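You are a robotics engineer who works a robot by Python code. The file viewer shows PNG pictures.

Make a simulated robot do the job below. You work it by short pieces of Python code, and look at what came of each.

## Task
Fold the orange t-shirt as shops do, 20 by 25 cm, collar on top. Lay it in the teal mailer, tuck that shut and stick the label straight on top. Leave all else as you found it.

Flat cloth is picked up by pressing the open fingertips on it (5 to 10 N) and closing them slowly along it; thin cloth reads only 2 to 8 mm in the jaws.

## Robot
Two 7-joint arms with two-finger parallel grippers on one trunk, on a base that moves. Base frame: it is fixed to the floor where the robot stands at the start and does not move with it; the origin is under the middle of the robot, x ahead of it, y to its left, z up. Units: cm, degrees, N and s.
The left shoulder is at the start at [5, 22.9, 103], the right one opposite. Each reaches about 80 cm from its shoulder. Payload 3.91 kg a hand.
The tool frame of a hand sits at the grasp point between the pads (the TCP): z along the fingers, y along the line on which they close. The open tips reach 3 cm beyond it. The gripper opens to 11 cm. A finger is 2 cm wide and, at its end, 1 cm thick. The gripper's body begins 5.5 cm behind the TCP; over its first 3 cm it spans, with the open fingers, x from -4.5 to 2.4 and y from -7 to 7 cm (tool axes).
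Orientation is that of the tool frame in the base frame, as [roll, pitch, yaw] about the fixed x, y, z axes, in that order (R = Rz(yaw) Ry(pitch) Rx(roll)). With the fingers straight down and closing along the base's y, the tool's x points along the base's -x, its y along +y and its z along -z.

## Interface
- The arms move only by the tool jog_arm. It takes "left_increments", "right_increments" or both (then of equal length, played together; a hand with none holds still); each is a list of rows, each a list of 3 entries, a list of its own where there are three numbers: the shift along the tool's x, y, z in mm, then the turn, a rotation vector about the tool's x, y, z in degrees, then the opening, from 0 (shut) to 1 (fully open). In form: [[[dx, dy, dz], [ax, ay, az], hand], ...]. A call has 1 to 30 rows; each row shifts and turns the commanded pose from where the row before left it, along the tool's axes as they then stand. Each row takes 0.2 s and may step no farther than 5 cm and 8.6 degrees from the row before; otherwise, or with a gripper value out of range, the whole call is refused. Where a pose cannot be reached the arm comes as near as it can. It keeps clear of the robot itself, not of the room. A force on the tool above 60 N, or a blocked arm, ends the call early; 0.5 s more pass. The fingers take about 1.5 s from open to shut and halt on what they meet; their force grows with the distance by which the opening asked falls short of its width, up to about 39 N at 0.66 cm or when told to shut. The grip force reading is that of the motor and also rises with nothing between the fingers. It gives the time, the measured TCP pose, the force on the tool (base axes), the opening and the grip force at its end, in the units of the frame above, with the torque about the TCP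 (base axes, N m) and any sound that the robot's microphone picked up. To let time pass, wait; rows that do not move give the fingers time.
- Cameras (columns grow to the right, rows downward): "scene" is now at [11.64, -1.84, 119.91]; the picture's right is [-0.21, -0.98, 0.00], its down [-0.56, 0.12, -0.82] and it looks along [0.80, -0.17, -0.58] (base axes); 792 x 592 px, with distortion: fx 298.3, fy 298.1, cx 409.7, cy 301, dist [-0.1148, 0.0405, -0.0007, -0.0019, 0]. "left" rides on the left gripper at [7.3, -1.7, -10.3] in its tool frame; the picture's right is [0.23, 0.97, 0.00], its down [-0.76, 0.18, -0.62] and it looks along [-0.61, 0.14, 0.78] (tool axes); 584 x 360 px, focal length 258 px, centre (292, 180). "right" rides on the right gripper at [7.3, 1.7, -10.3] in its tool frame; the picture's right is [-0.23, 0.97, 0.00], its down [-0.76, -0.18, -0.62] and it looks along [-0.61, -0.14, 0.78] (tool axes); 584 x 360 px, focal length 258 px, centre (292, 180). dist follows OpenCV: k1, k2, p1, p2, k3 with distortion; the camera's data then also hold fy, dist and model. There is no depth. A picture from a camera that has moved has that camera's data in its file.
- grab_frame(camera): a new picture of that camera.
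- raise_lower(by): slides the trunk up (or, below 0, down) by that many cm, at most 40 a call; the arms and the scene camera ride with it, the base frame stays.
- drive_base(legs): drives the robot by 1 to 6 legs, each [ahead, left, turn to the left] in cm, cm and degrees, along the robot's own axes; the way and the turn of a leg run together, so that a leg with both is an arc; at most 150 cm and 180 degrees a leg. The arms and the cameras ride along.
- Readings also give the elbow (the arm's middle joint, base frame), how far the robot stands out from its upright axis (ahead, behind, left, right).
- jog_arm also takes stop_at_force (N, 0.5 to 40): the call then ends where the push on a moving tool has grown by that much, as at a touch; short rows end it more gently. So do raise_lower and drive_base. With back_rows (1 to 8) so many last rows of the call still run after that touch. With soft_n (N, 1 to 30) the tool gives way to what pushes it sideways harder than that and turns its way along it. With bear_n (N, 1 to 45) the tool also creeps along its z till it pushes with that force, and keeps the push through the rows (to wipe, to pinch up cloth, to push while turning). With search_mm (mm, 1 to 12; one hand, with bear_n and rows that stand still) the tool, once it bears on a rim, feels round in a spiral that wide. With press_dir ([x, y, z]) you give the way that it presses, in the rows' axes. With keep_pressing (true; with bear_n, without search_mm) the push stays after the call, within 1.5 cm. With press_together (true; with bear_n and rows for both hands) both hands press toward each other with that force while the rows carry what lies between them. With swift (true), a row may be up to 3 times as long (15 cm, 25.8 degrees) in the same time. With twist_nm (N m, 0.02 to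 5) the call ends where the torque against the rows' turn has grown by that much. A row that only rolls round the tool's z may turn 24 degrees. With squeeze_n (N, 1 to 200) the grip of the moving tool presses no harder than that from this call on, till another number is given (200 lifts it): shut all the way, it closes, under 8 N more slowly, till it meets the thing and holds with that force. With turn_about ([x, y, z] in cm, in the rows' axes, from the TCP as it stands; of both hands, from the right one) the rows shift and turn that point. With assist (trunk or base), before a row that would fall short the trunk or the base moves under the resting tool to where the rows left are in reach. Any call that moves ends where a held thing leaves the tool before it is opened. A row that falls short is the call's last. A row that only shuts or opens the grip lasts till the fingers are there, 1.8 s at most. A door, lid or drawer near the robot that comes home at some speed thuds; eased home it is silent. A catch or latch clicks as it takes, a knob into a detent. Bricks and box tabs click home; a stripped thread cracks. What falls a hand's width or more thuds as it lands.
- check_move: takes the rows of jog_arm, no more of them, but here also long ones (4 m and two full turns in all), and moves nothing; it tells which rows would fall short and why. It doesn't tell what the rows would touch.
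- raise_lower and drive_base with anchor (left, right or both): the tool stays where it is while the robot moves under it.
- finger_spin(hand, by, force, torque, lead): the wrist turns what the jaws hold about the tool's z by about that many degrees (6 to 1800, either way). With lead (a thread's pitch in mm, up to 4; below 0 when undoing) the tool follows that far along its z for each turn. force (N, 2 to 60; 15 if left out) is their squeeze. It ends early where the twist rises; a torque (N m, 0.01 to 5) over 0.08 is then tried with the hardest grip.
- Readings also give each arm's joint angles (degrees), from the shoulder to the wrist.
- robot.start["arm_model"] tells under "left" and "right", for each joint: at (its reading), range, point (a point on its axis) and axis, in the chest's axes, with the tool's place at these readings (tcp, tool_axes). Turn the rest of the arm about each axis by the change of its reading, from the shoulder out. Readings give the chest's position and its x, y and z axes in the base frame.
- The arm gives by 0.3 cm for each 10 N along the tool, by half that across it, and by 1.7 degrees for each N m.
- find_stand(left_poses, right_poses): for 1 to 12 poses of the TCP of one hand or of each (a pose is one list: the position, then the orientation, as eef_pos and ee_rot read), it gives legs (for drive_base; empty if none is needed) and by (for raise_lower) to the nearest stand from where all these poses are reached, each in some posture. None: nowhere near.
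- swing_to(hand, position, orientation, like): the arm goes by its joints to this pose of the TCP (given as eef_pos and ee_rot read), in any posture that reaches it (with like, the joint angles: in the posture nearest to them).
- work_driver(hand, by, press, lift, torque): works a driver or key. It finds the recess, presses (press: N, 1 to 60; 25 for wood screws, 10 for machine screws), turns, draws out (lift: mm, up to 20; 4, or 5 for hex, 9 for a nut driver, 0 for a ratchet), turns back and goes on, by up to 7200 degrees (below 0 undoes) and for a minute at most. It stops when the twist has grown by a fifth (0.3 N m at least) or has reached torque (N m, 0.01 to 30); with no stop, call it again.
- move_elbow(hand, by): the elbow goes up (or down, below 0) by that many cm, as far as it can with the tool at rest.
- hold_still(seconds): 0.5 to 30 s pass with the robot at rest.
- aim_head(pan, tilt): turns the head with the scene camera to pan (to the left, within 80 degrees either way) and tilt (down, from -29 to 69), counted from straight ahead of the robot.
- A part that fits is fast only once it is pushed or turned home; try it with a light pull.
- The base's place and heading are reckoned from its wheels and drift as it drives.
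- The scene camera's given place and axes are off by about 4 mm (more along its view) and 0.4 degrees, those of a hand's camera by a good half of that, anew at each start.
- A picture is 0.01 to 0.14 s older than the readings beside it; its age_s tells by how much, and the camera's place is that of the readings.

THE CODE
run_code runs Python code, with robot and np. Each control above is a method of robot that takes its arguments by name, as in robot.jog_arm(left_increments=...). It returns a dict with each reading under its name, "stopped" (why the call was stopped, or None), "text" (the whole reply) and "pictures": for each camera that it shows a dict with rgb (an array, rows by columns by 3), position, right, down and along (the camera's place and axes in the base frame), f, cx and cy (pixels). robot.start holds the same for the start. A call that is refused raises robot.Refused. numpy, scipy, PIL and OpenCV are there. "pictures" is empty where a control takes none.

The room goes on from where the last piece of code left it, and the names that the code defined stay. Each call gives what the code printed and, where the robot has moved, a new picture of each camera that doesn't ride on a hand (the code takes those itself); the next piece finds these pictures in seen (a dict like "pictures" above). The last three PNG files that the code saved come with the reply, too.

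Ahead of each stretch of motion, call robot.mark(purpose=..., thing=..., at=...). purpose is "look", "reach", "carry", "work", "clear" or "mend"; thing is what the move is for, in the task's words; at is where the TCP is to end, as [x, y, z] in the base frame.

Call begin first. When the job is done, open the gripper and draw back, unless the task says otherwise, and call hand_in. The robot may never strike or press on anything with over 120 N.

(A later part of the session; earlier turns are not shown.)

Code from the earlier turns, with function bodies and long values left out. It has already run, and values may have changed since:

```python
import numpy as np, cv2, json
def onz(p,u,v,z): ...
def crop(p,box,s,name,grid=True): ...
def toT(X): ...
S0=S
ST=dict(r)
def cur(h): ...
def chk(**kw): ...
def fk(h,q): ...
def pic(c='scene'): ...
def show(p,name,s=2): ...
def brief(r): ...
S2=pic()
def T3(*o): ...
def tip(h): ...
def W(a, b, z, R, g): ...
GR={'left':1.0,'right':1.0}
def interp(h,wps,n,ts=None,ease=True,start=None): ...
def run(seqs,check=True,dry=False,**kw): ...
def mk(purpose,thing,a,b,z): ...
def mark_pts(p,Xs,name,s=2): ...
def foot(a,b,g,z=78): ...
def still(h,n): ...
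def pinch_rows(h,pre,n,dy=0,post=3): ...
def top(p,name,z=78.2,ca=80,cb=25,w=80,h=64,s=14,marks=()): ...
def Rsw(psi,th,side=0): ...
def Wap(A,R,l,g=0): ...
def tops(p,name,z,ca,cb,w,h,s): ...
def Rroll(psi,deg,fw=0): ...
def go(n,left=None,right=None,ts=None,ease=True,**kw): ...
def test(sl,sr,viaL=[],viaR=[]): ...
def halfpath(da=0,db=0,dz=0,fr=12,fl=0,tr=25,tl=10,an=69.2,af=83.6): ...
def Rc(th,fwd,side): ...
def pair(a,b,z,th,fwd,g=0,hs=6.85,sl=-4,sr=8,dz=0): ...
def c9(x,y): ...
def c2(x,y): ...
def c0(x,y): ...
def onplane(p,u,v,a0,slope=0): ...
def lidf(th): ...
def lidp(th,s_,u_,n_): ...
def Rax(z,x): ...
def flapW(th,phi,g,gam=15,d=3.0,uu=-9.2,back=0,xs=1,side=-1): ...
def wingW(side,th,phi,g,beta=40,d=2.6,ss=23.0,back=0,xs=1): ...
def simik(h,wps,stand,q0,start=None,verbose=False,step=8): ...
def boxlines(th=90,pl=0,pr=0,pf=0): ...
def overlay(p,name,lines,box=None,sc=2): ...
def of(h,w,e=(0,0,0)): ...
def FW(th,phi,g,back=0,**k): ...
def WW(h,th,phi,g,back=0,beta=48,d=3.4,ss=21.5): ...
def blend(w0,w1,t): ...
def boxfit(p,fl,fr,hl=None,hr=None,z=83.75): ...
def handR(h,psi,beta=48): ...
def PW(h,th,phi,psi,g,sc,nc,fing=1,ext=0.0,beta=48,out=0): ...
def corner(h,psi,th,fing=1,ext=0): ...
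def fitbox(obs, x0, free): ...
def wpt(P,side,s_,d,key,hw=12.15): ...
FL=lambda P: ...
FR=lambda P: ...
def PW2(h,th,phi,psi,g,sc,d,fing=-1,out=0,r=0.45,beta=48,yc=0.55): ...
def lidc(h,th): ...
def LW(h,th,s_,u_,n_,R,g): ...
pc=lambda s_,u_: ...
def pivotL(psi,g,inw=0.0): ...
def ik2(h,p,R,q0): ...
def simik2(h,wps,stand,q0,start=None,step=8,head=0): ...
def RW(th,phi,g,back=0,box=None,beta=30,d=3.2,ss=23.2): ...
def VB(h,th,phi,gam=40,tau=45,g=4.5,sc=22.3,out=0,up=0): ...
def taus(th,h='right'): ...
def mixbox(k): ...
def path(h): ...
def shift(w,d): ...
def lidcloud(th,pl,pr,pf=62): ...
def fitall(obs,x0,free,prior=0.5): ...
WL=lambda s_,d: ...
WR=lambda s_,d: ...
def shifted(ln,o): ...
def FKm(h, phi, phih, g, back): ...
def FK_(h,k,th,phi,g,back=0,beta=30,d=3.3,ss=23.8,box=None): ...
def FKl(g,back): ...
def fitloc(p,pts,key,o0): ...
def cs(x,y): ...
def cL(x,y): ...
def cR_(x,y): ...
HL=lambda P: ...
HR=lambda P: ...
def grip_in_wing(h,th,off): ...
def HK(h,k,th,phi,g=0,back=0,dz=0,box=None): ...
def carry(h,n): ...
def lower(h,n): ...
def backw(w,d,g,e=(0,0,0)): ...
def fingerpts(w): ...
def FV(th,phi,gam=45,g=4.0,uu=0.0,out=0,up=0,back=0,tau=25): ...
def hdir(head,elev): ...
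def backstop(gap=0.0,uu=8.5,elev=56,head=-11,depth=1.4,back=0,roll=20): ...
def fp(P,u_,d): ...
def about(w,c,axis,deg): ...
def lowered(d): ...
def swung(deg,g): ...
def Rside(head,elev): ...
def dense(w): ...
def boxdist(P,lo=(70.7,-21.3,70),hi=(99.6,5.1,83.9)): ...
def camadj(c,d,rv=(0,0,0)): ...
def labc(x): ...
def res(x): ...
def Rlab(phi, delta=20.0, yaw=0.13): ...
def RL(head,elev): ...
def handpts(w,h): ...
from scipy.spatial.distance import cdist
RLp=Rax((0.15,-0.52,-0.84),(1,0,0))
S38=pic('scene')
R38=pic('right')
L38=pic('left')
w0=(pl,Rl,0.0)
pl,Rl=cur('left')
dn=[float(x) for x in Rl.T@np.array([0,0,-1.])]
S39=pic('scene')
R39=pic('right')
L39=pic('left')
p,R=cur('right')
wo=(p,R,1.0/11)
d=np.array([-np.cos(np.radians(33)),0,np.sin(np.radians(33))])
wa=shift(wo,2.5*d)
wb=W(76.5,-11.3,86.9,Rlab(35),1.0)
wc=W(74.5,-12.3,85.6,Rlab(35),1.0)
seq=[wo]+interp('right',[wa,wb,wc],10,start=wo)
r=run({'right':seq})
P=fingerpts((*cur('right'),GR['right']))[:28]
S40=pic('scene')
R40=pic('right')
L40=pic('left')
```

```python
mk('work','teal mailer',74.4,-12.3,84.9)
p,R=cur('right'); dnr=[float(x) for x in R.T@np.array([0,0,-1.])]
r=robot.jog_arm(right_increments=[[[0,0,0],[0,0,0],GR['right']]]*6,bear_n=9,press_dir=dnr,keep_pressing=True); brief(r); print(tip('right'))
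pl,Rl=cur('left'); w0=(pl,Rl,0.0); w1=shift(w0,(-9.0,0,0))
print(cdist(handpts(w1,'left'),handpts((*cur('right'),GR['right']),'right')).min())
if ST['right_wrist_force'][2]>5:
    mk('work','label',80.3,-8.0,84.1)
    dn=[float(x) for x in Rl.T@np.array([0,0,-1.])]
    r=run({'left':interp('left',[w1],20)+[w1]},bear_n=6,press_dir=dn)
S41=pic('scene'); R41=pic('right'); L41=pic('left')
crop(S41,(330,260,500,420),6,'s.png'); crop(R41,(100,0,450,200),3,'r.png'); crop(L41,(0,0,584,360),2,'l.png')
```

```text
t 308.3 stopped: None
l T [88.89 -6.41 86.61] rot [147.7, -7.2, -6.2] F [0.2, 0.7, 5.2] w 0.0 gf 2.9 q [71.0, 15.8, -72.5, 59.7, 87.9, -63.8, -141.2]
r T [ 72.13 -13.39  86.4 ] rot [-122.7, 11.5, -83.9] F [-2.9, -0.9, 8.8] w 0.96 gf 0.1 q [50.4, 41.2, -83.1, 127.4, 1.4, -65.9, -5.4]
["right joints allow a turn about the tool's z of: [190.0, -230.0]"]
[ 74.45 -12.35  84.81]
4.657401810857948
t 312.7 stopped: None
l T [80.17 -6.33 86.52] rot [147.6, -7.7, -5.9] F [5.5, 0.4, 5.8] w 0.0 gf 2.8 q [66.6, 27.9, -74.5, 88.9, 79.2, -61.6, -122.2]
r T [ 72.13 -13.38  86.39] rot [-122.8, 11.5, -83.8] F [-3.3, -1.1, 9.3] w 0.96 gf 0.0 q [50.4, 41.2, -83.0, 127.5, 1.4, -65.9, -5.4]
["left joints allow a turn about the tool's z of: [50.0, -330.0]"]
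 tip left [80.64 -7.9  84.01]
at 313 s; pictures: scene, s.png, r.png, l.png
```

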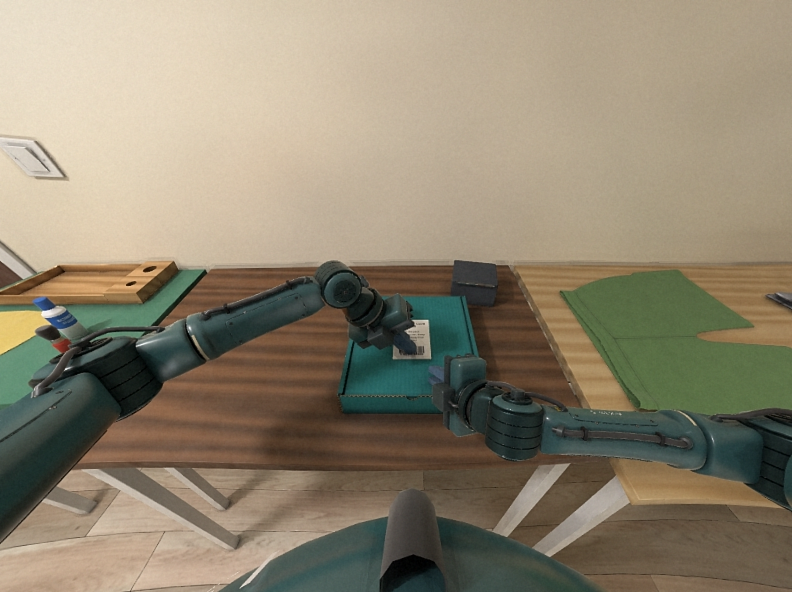

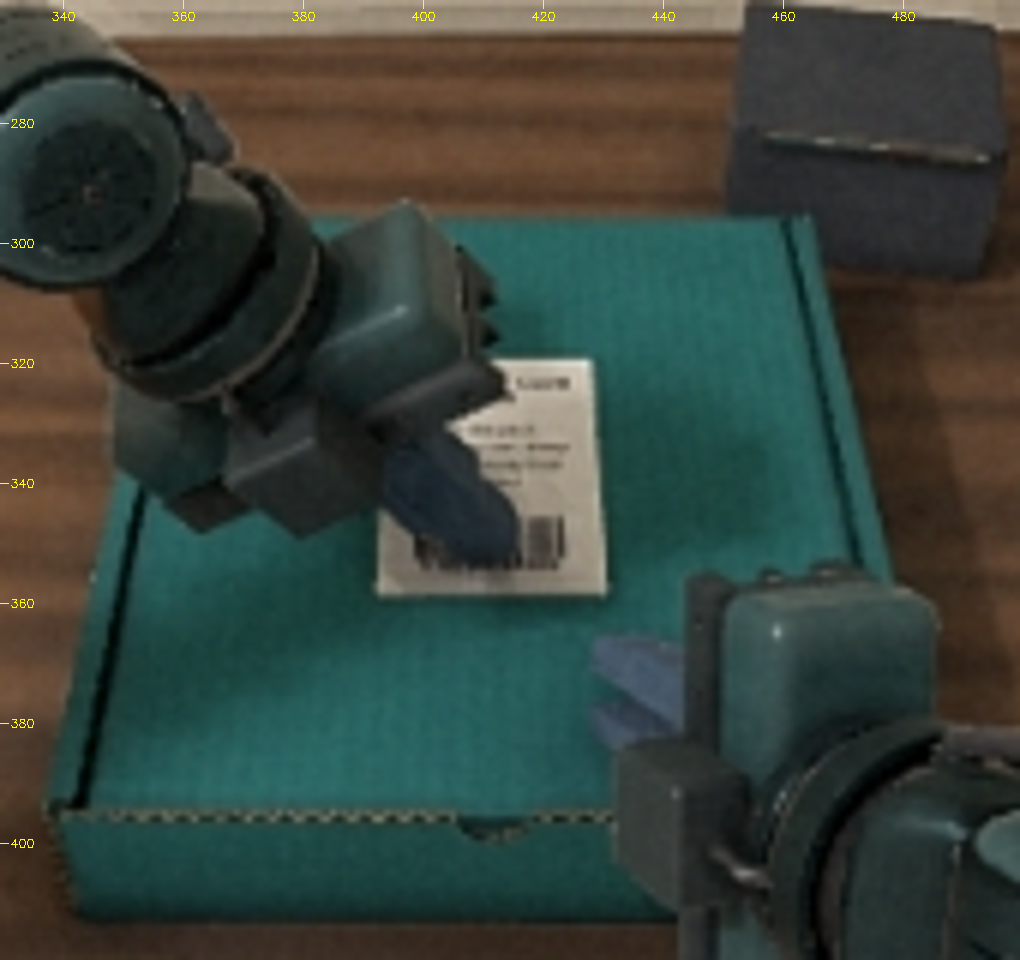

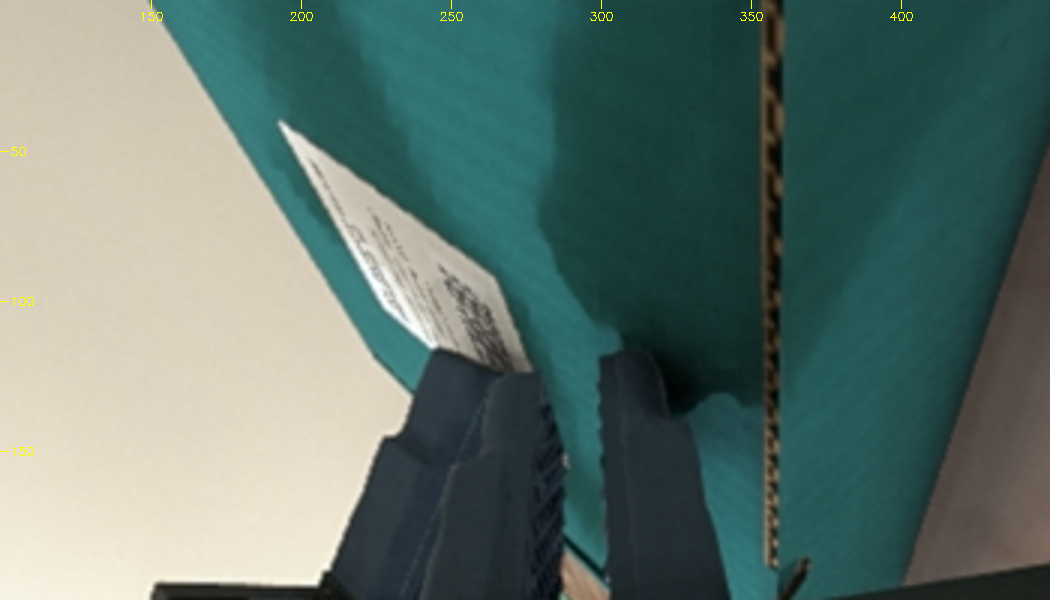

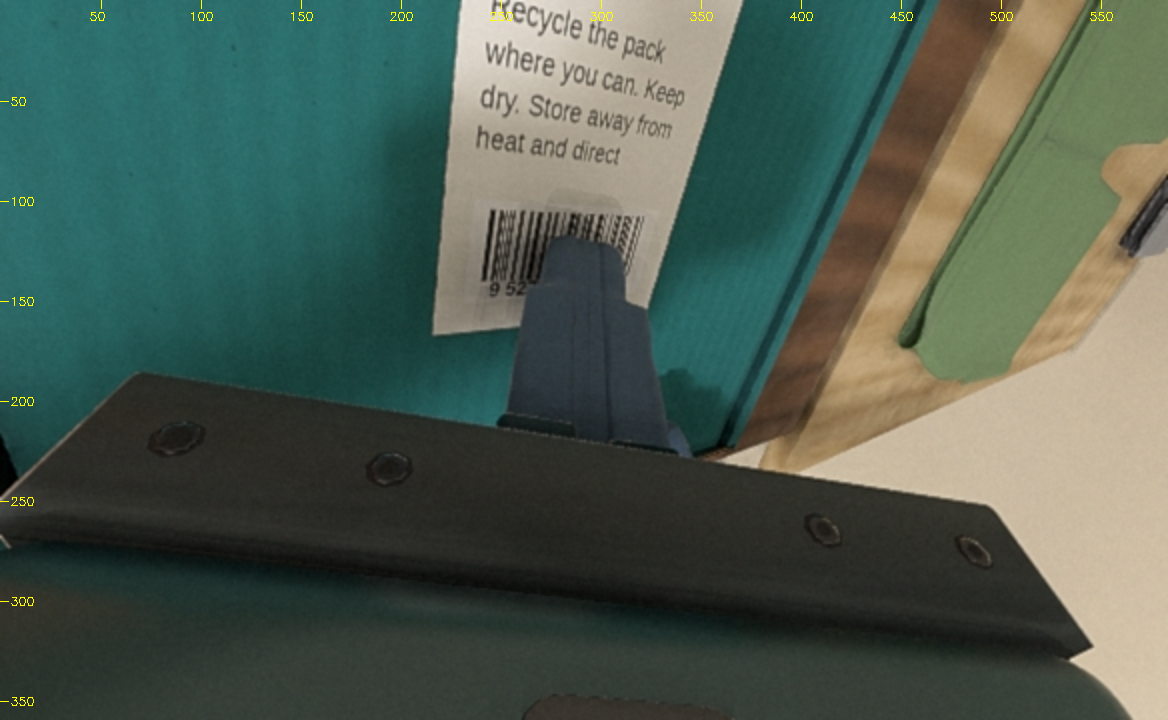

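```python
pl,Rl=cur('left'); w0=(pl,Rl,0.0); w1=shift(w0,(-1.0,0,0))
p,R=cur('right')
def away(pl,Rl,p,R):
    wl=[shift((pl,Rl,0.0),(0.1,0.3,2.5)),W(78.5,3,95,RLp,6),W(77,16,100,Rax((0.35,-0.35,-0.87),(1,0,0.3)),11)]
    wr=[shift((p,R,GR['right']),(0,-0.3,2.5)),W(75.5,-22,95,Rlab(40,delta=15),6),W(77,-34,100,Rside(15,48),11)]
    return wl,wr
wl,wr=away(w1[0],w1[1],p,R)
t=chk(left=[w1]+interp('left',wl,18,ts=[0.8,2.2,3.6],start=w1),right=[(p,R,GR['right'])]+interp('right',wr,18,ts=[0.8,2.2,3.6])); print(t)
if 'every row' in t:
    mk('work','label',79.6,-7.9,84.0)
    dn=[float(x) for x in Rl.T@np.array([0,0,-1.])]
    r=run({'left':interp('left',[w1],4)+[w1]},bear_n=6,press_dir=dn)
    wl,wr=away(*cur('left'),*cur('right'))
    mk('clear','teal mailer',77,16,100)
    r=go(18,left=wl,right=wr,ts=[0.8,2.2,3.6])
    S42=pic('scene'); R42=pic('right'); L42=pic('left')
    crop(S42,(330,250,510,420),6,'s.png'); crop(R42,(0,0,584,360),2,'r.png'); crop(L42,(0,0,584,360),2,'l.png')
```

```text
every row is in reach
t 313.9 stopped: None
l T [79.06 -6.37 86.54] rot [147.5, -7.7, -6.0] F [4.5, -0.9, 6.0] w 0.0 gf 3.1 q [66.1, 28.9, -74.7, 91.8, 78.2, -61.5, -120.3]
r T [ 72.13 -13.38  86.39] rot [-122.7, 11.5, -83.8] F [-2.6, -0.9, 9.1] w 0.93 gf 0.2 q [50.4, 41.2, -83.0, 127.5, 1.4, -65.9, -5.4]
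["left joints allow a turn about the tool's z of: [50.0, -330.0]"]
 tip left [79.54 -7.95 84.03]
t 318.2 stopped: None
l T [ 75.98  16.89 102.42] rot [159.2, -20.9, -9.2] F [-0.2, 0.2, 0.1] w 10.99 gf 0.1 q [77.2, 64.6, -61.1, 111.2, 91.1, -78.9, -137.1]
r T [ 75.32 -34.31 101.88] rot [-138.9, -0.1, -85.8] F [1.1, 1.1, -0.8] w 10.99 gf 0.1 q [75.0, 73.3, -64.4, 127.2, 67.3, -69.3, -49.3]
["left joints allow a turn about the tool's z of: [30.0, -310.0]", "right joints allow a turn about the tool's z of: [220.0, -120.0]"]
 tip left [77.01 15.85 99.8 ]
 tip right [ 77.23 -33.81  99.62]
at 318 s; pictures: scene, s.png, r.png, l.png
```

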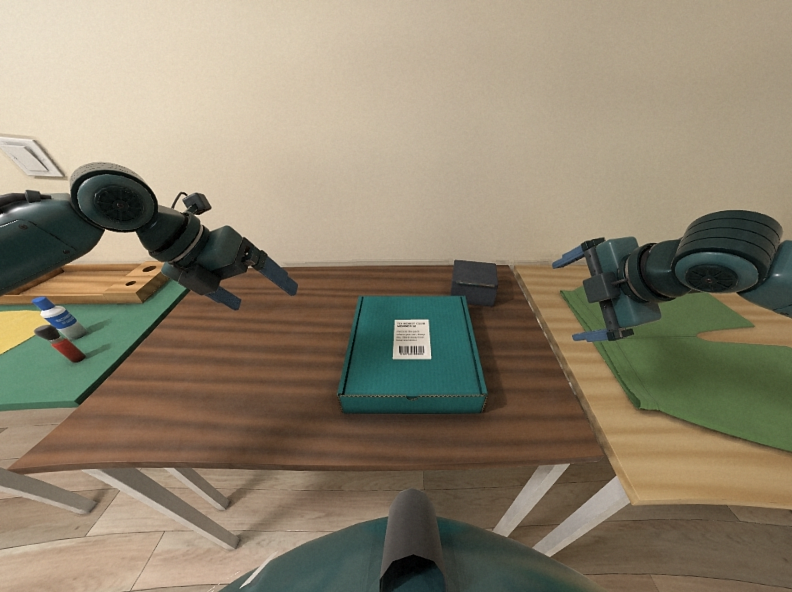

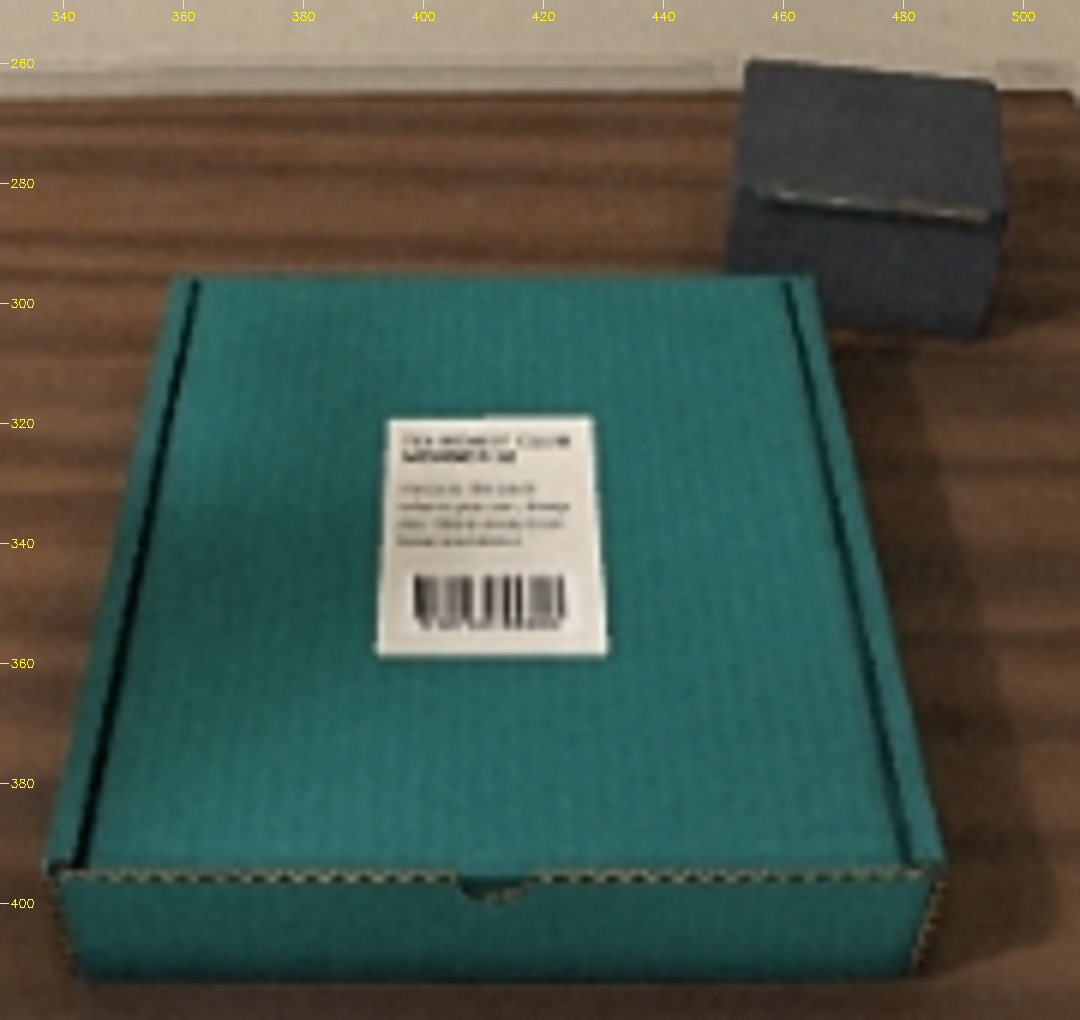

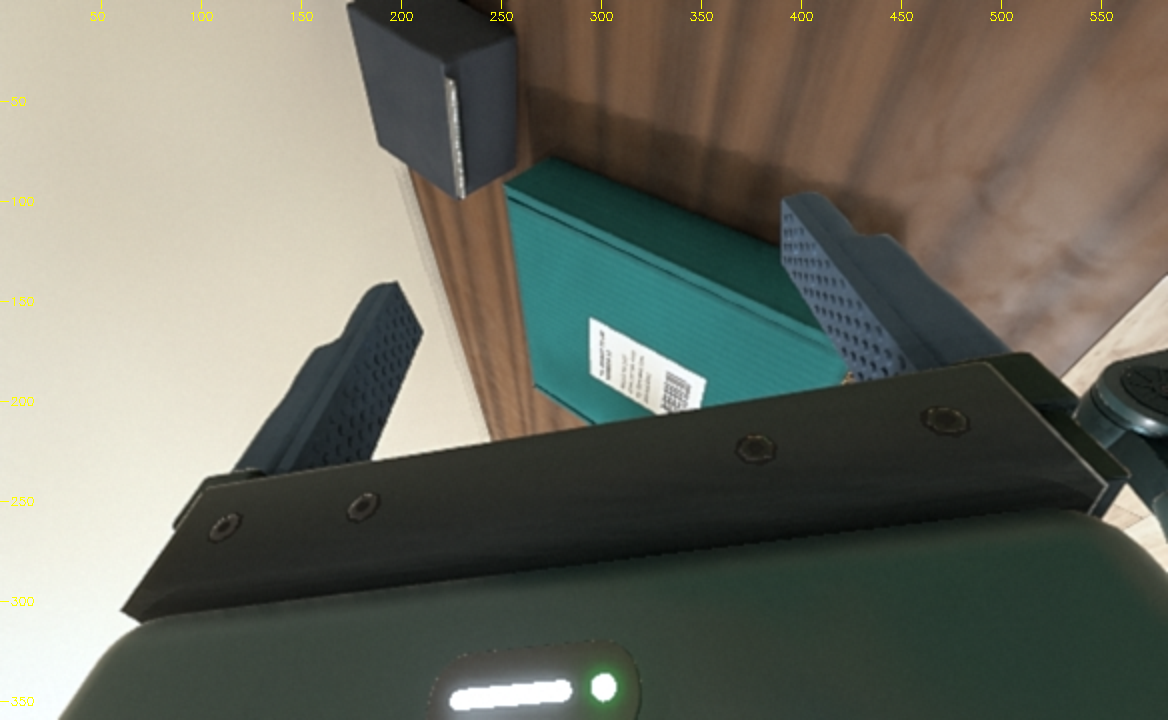

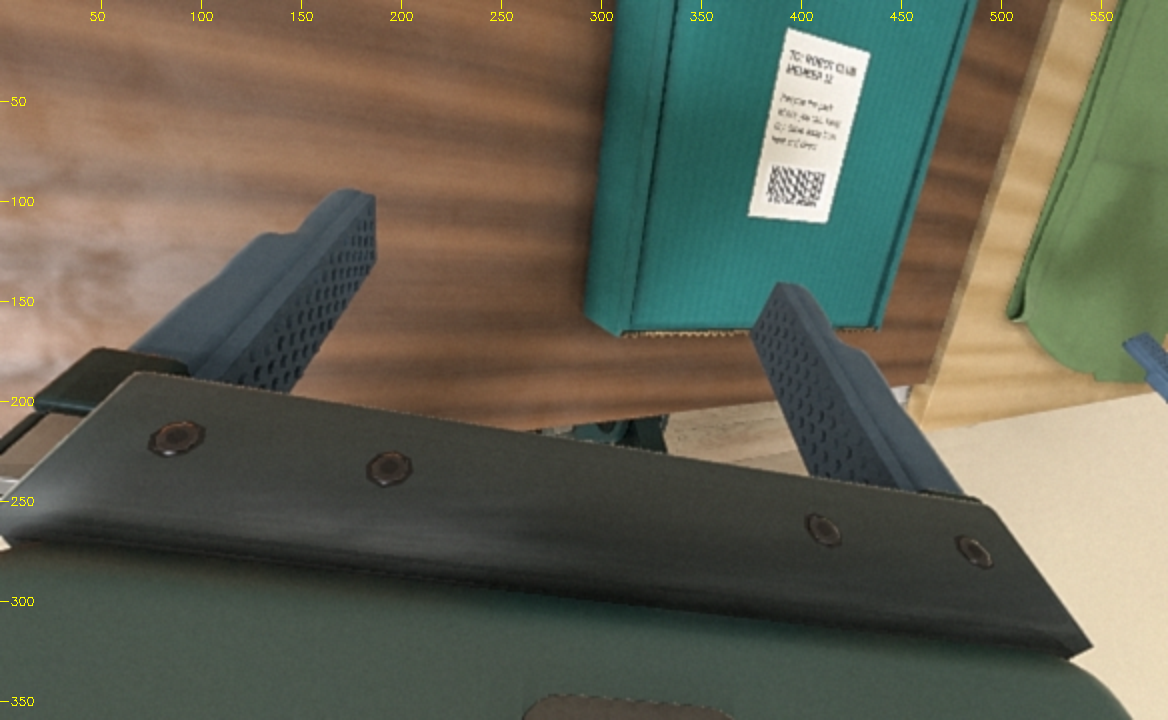

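```python
S43=pic('scene')
c=[toT(onz(S43,u,v,83.9)) for u,v in((394.2,319.0),(428.2,318.7),(430.6,358.6),(392.2,358.7))]
bx=[toT(onz(S43,u,v,83.9)) for u,v in((358,295.3),(465,295.3),(486.7,395.3),(337.3,395.3))]
def hd(c):
    v=(c[0]+c[1]-c[2]-c[3])/2; return np.degrees(np.arctan2(v[1],v[0])),np.linalg.norm(v),np.mean(c,0)
print('label',hd(c)); print('box',hd(bx))
top(S43,'s.png',z=78.2,ca=88,cb=15,w=190,h=70,s=6)
top(S2,'l.png',z=78.2,ca=88,cb=15,w=190,h=70,s=6)
top(S0,'r.png',z=78.2,ca=88,cb=15,w=190,h=70,s=6)
```

```text
label (np.float64(0.15100241460508615), np.float64(11.767717876171163), array([84.77, -8.12, 83.9 ]))
box (np.float64(0.10480239848316009), np.float64(29.174804836949757), array([84.93, -8.23, 83.9 ]))
at 318 s; pictures: s.png, l.png, r.png
```

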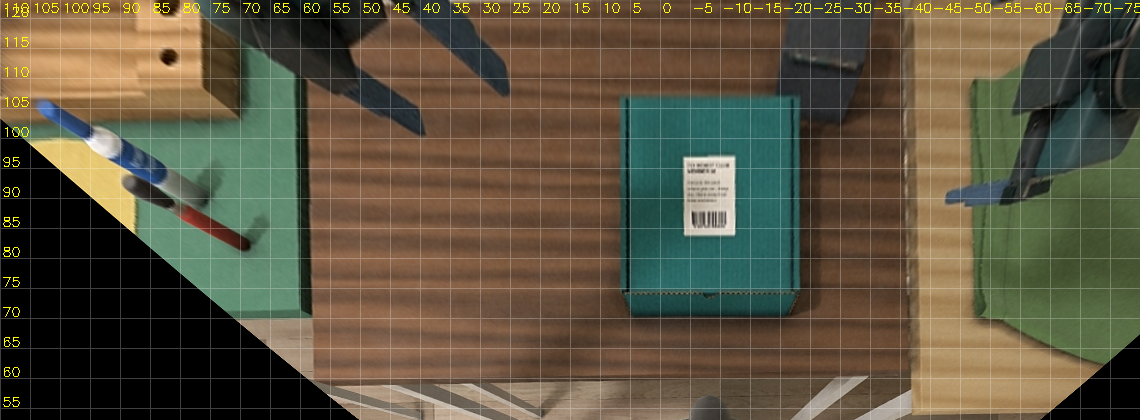

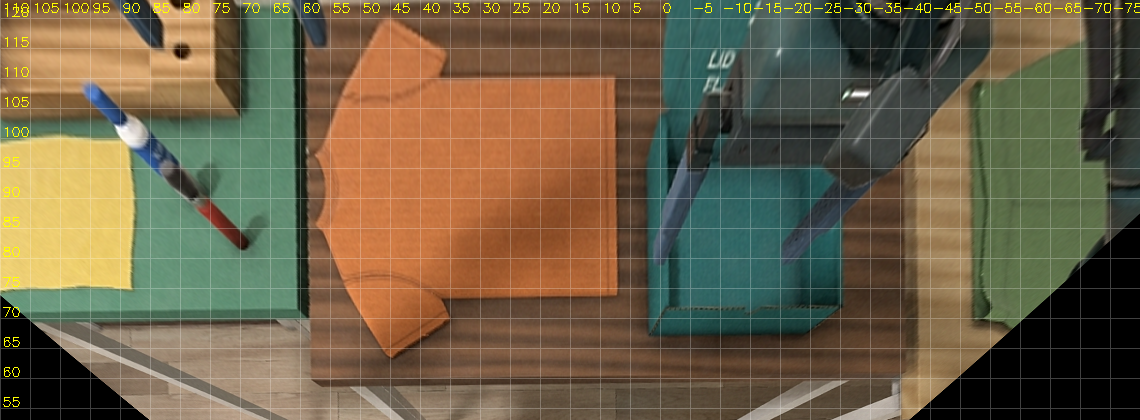

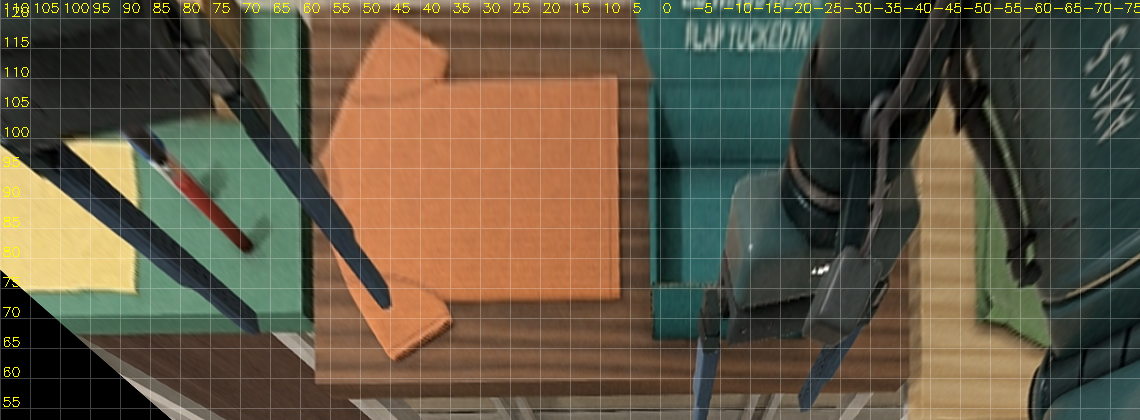

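Request:
hand_in()

```text
Handed in.
```

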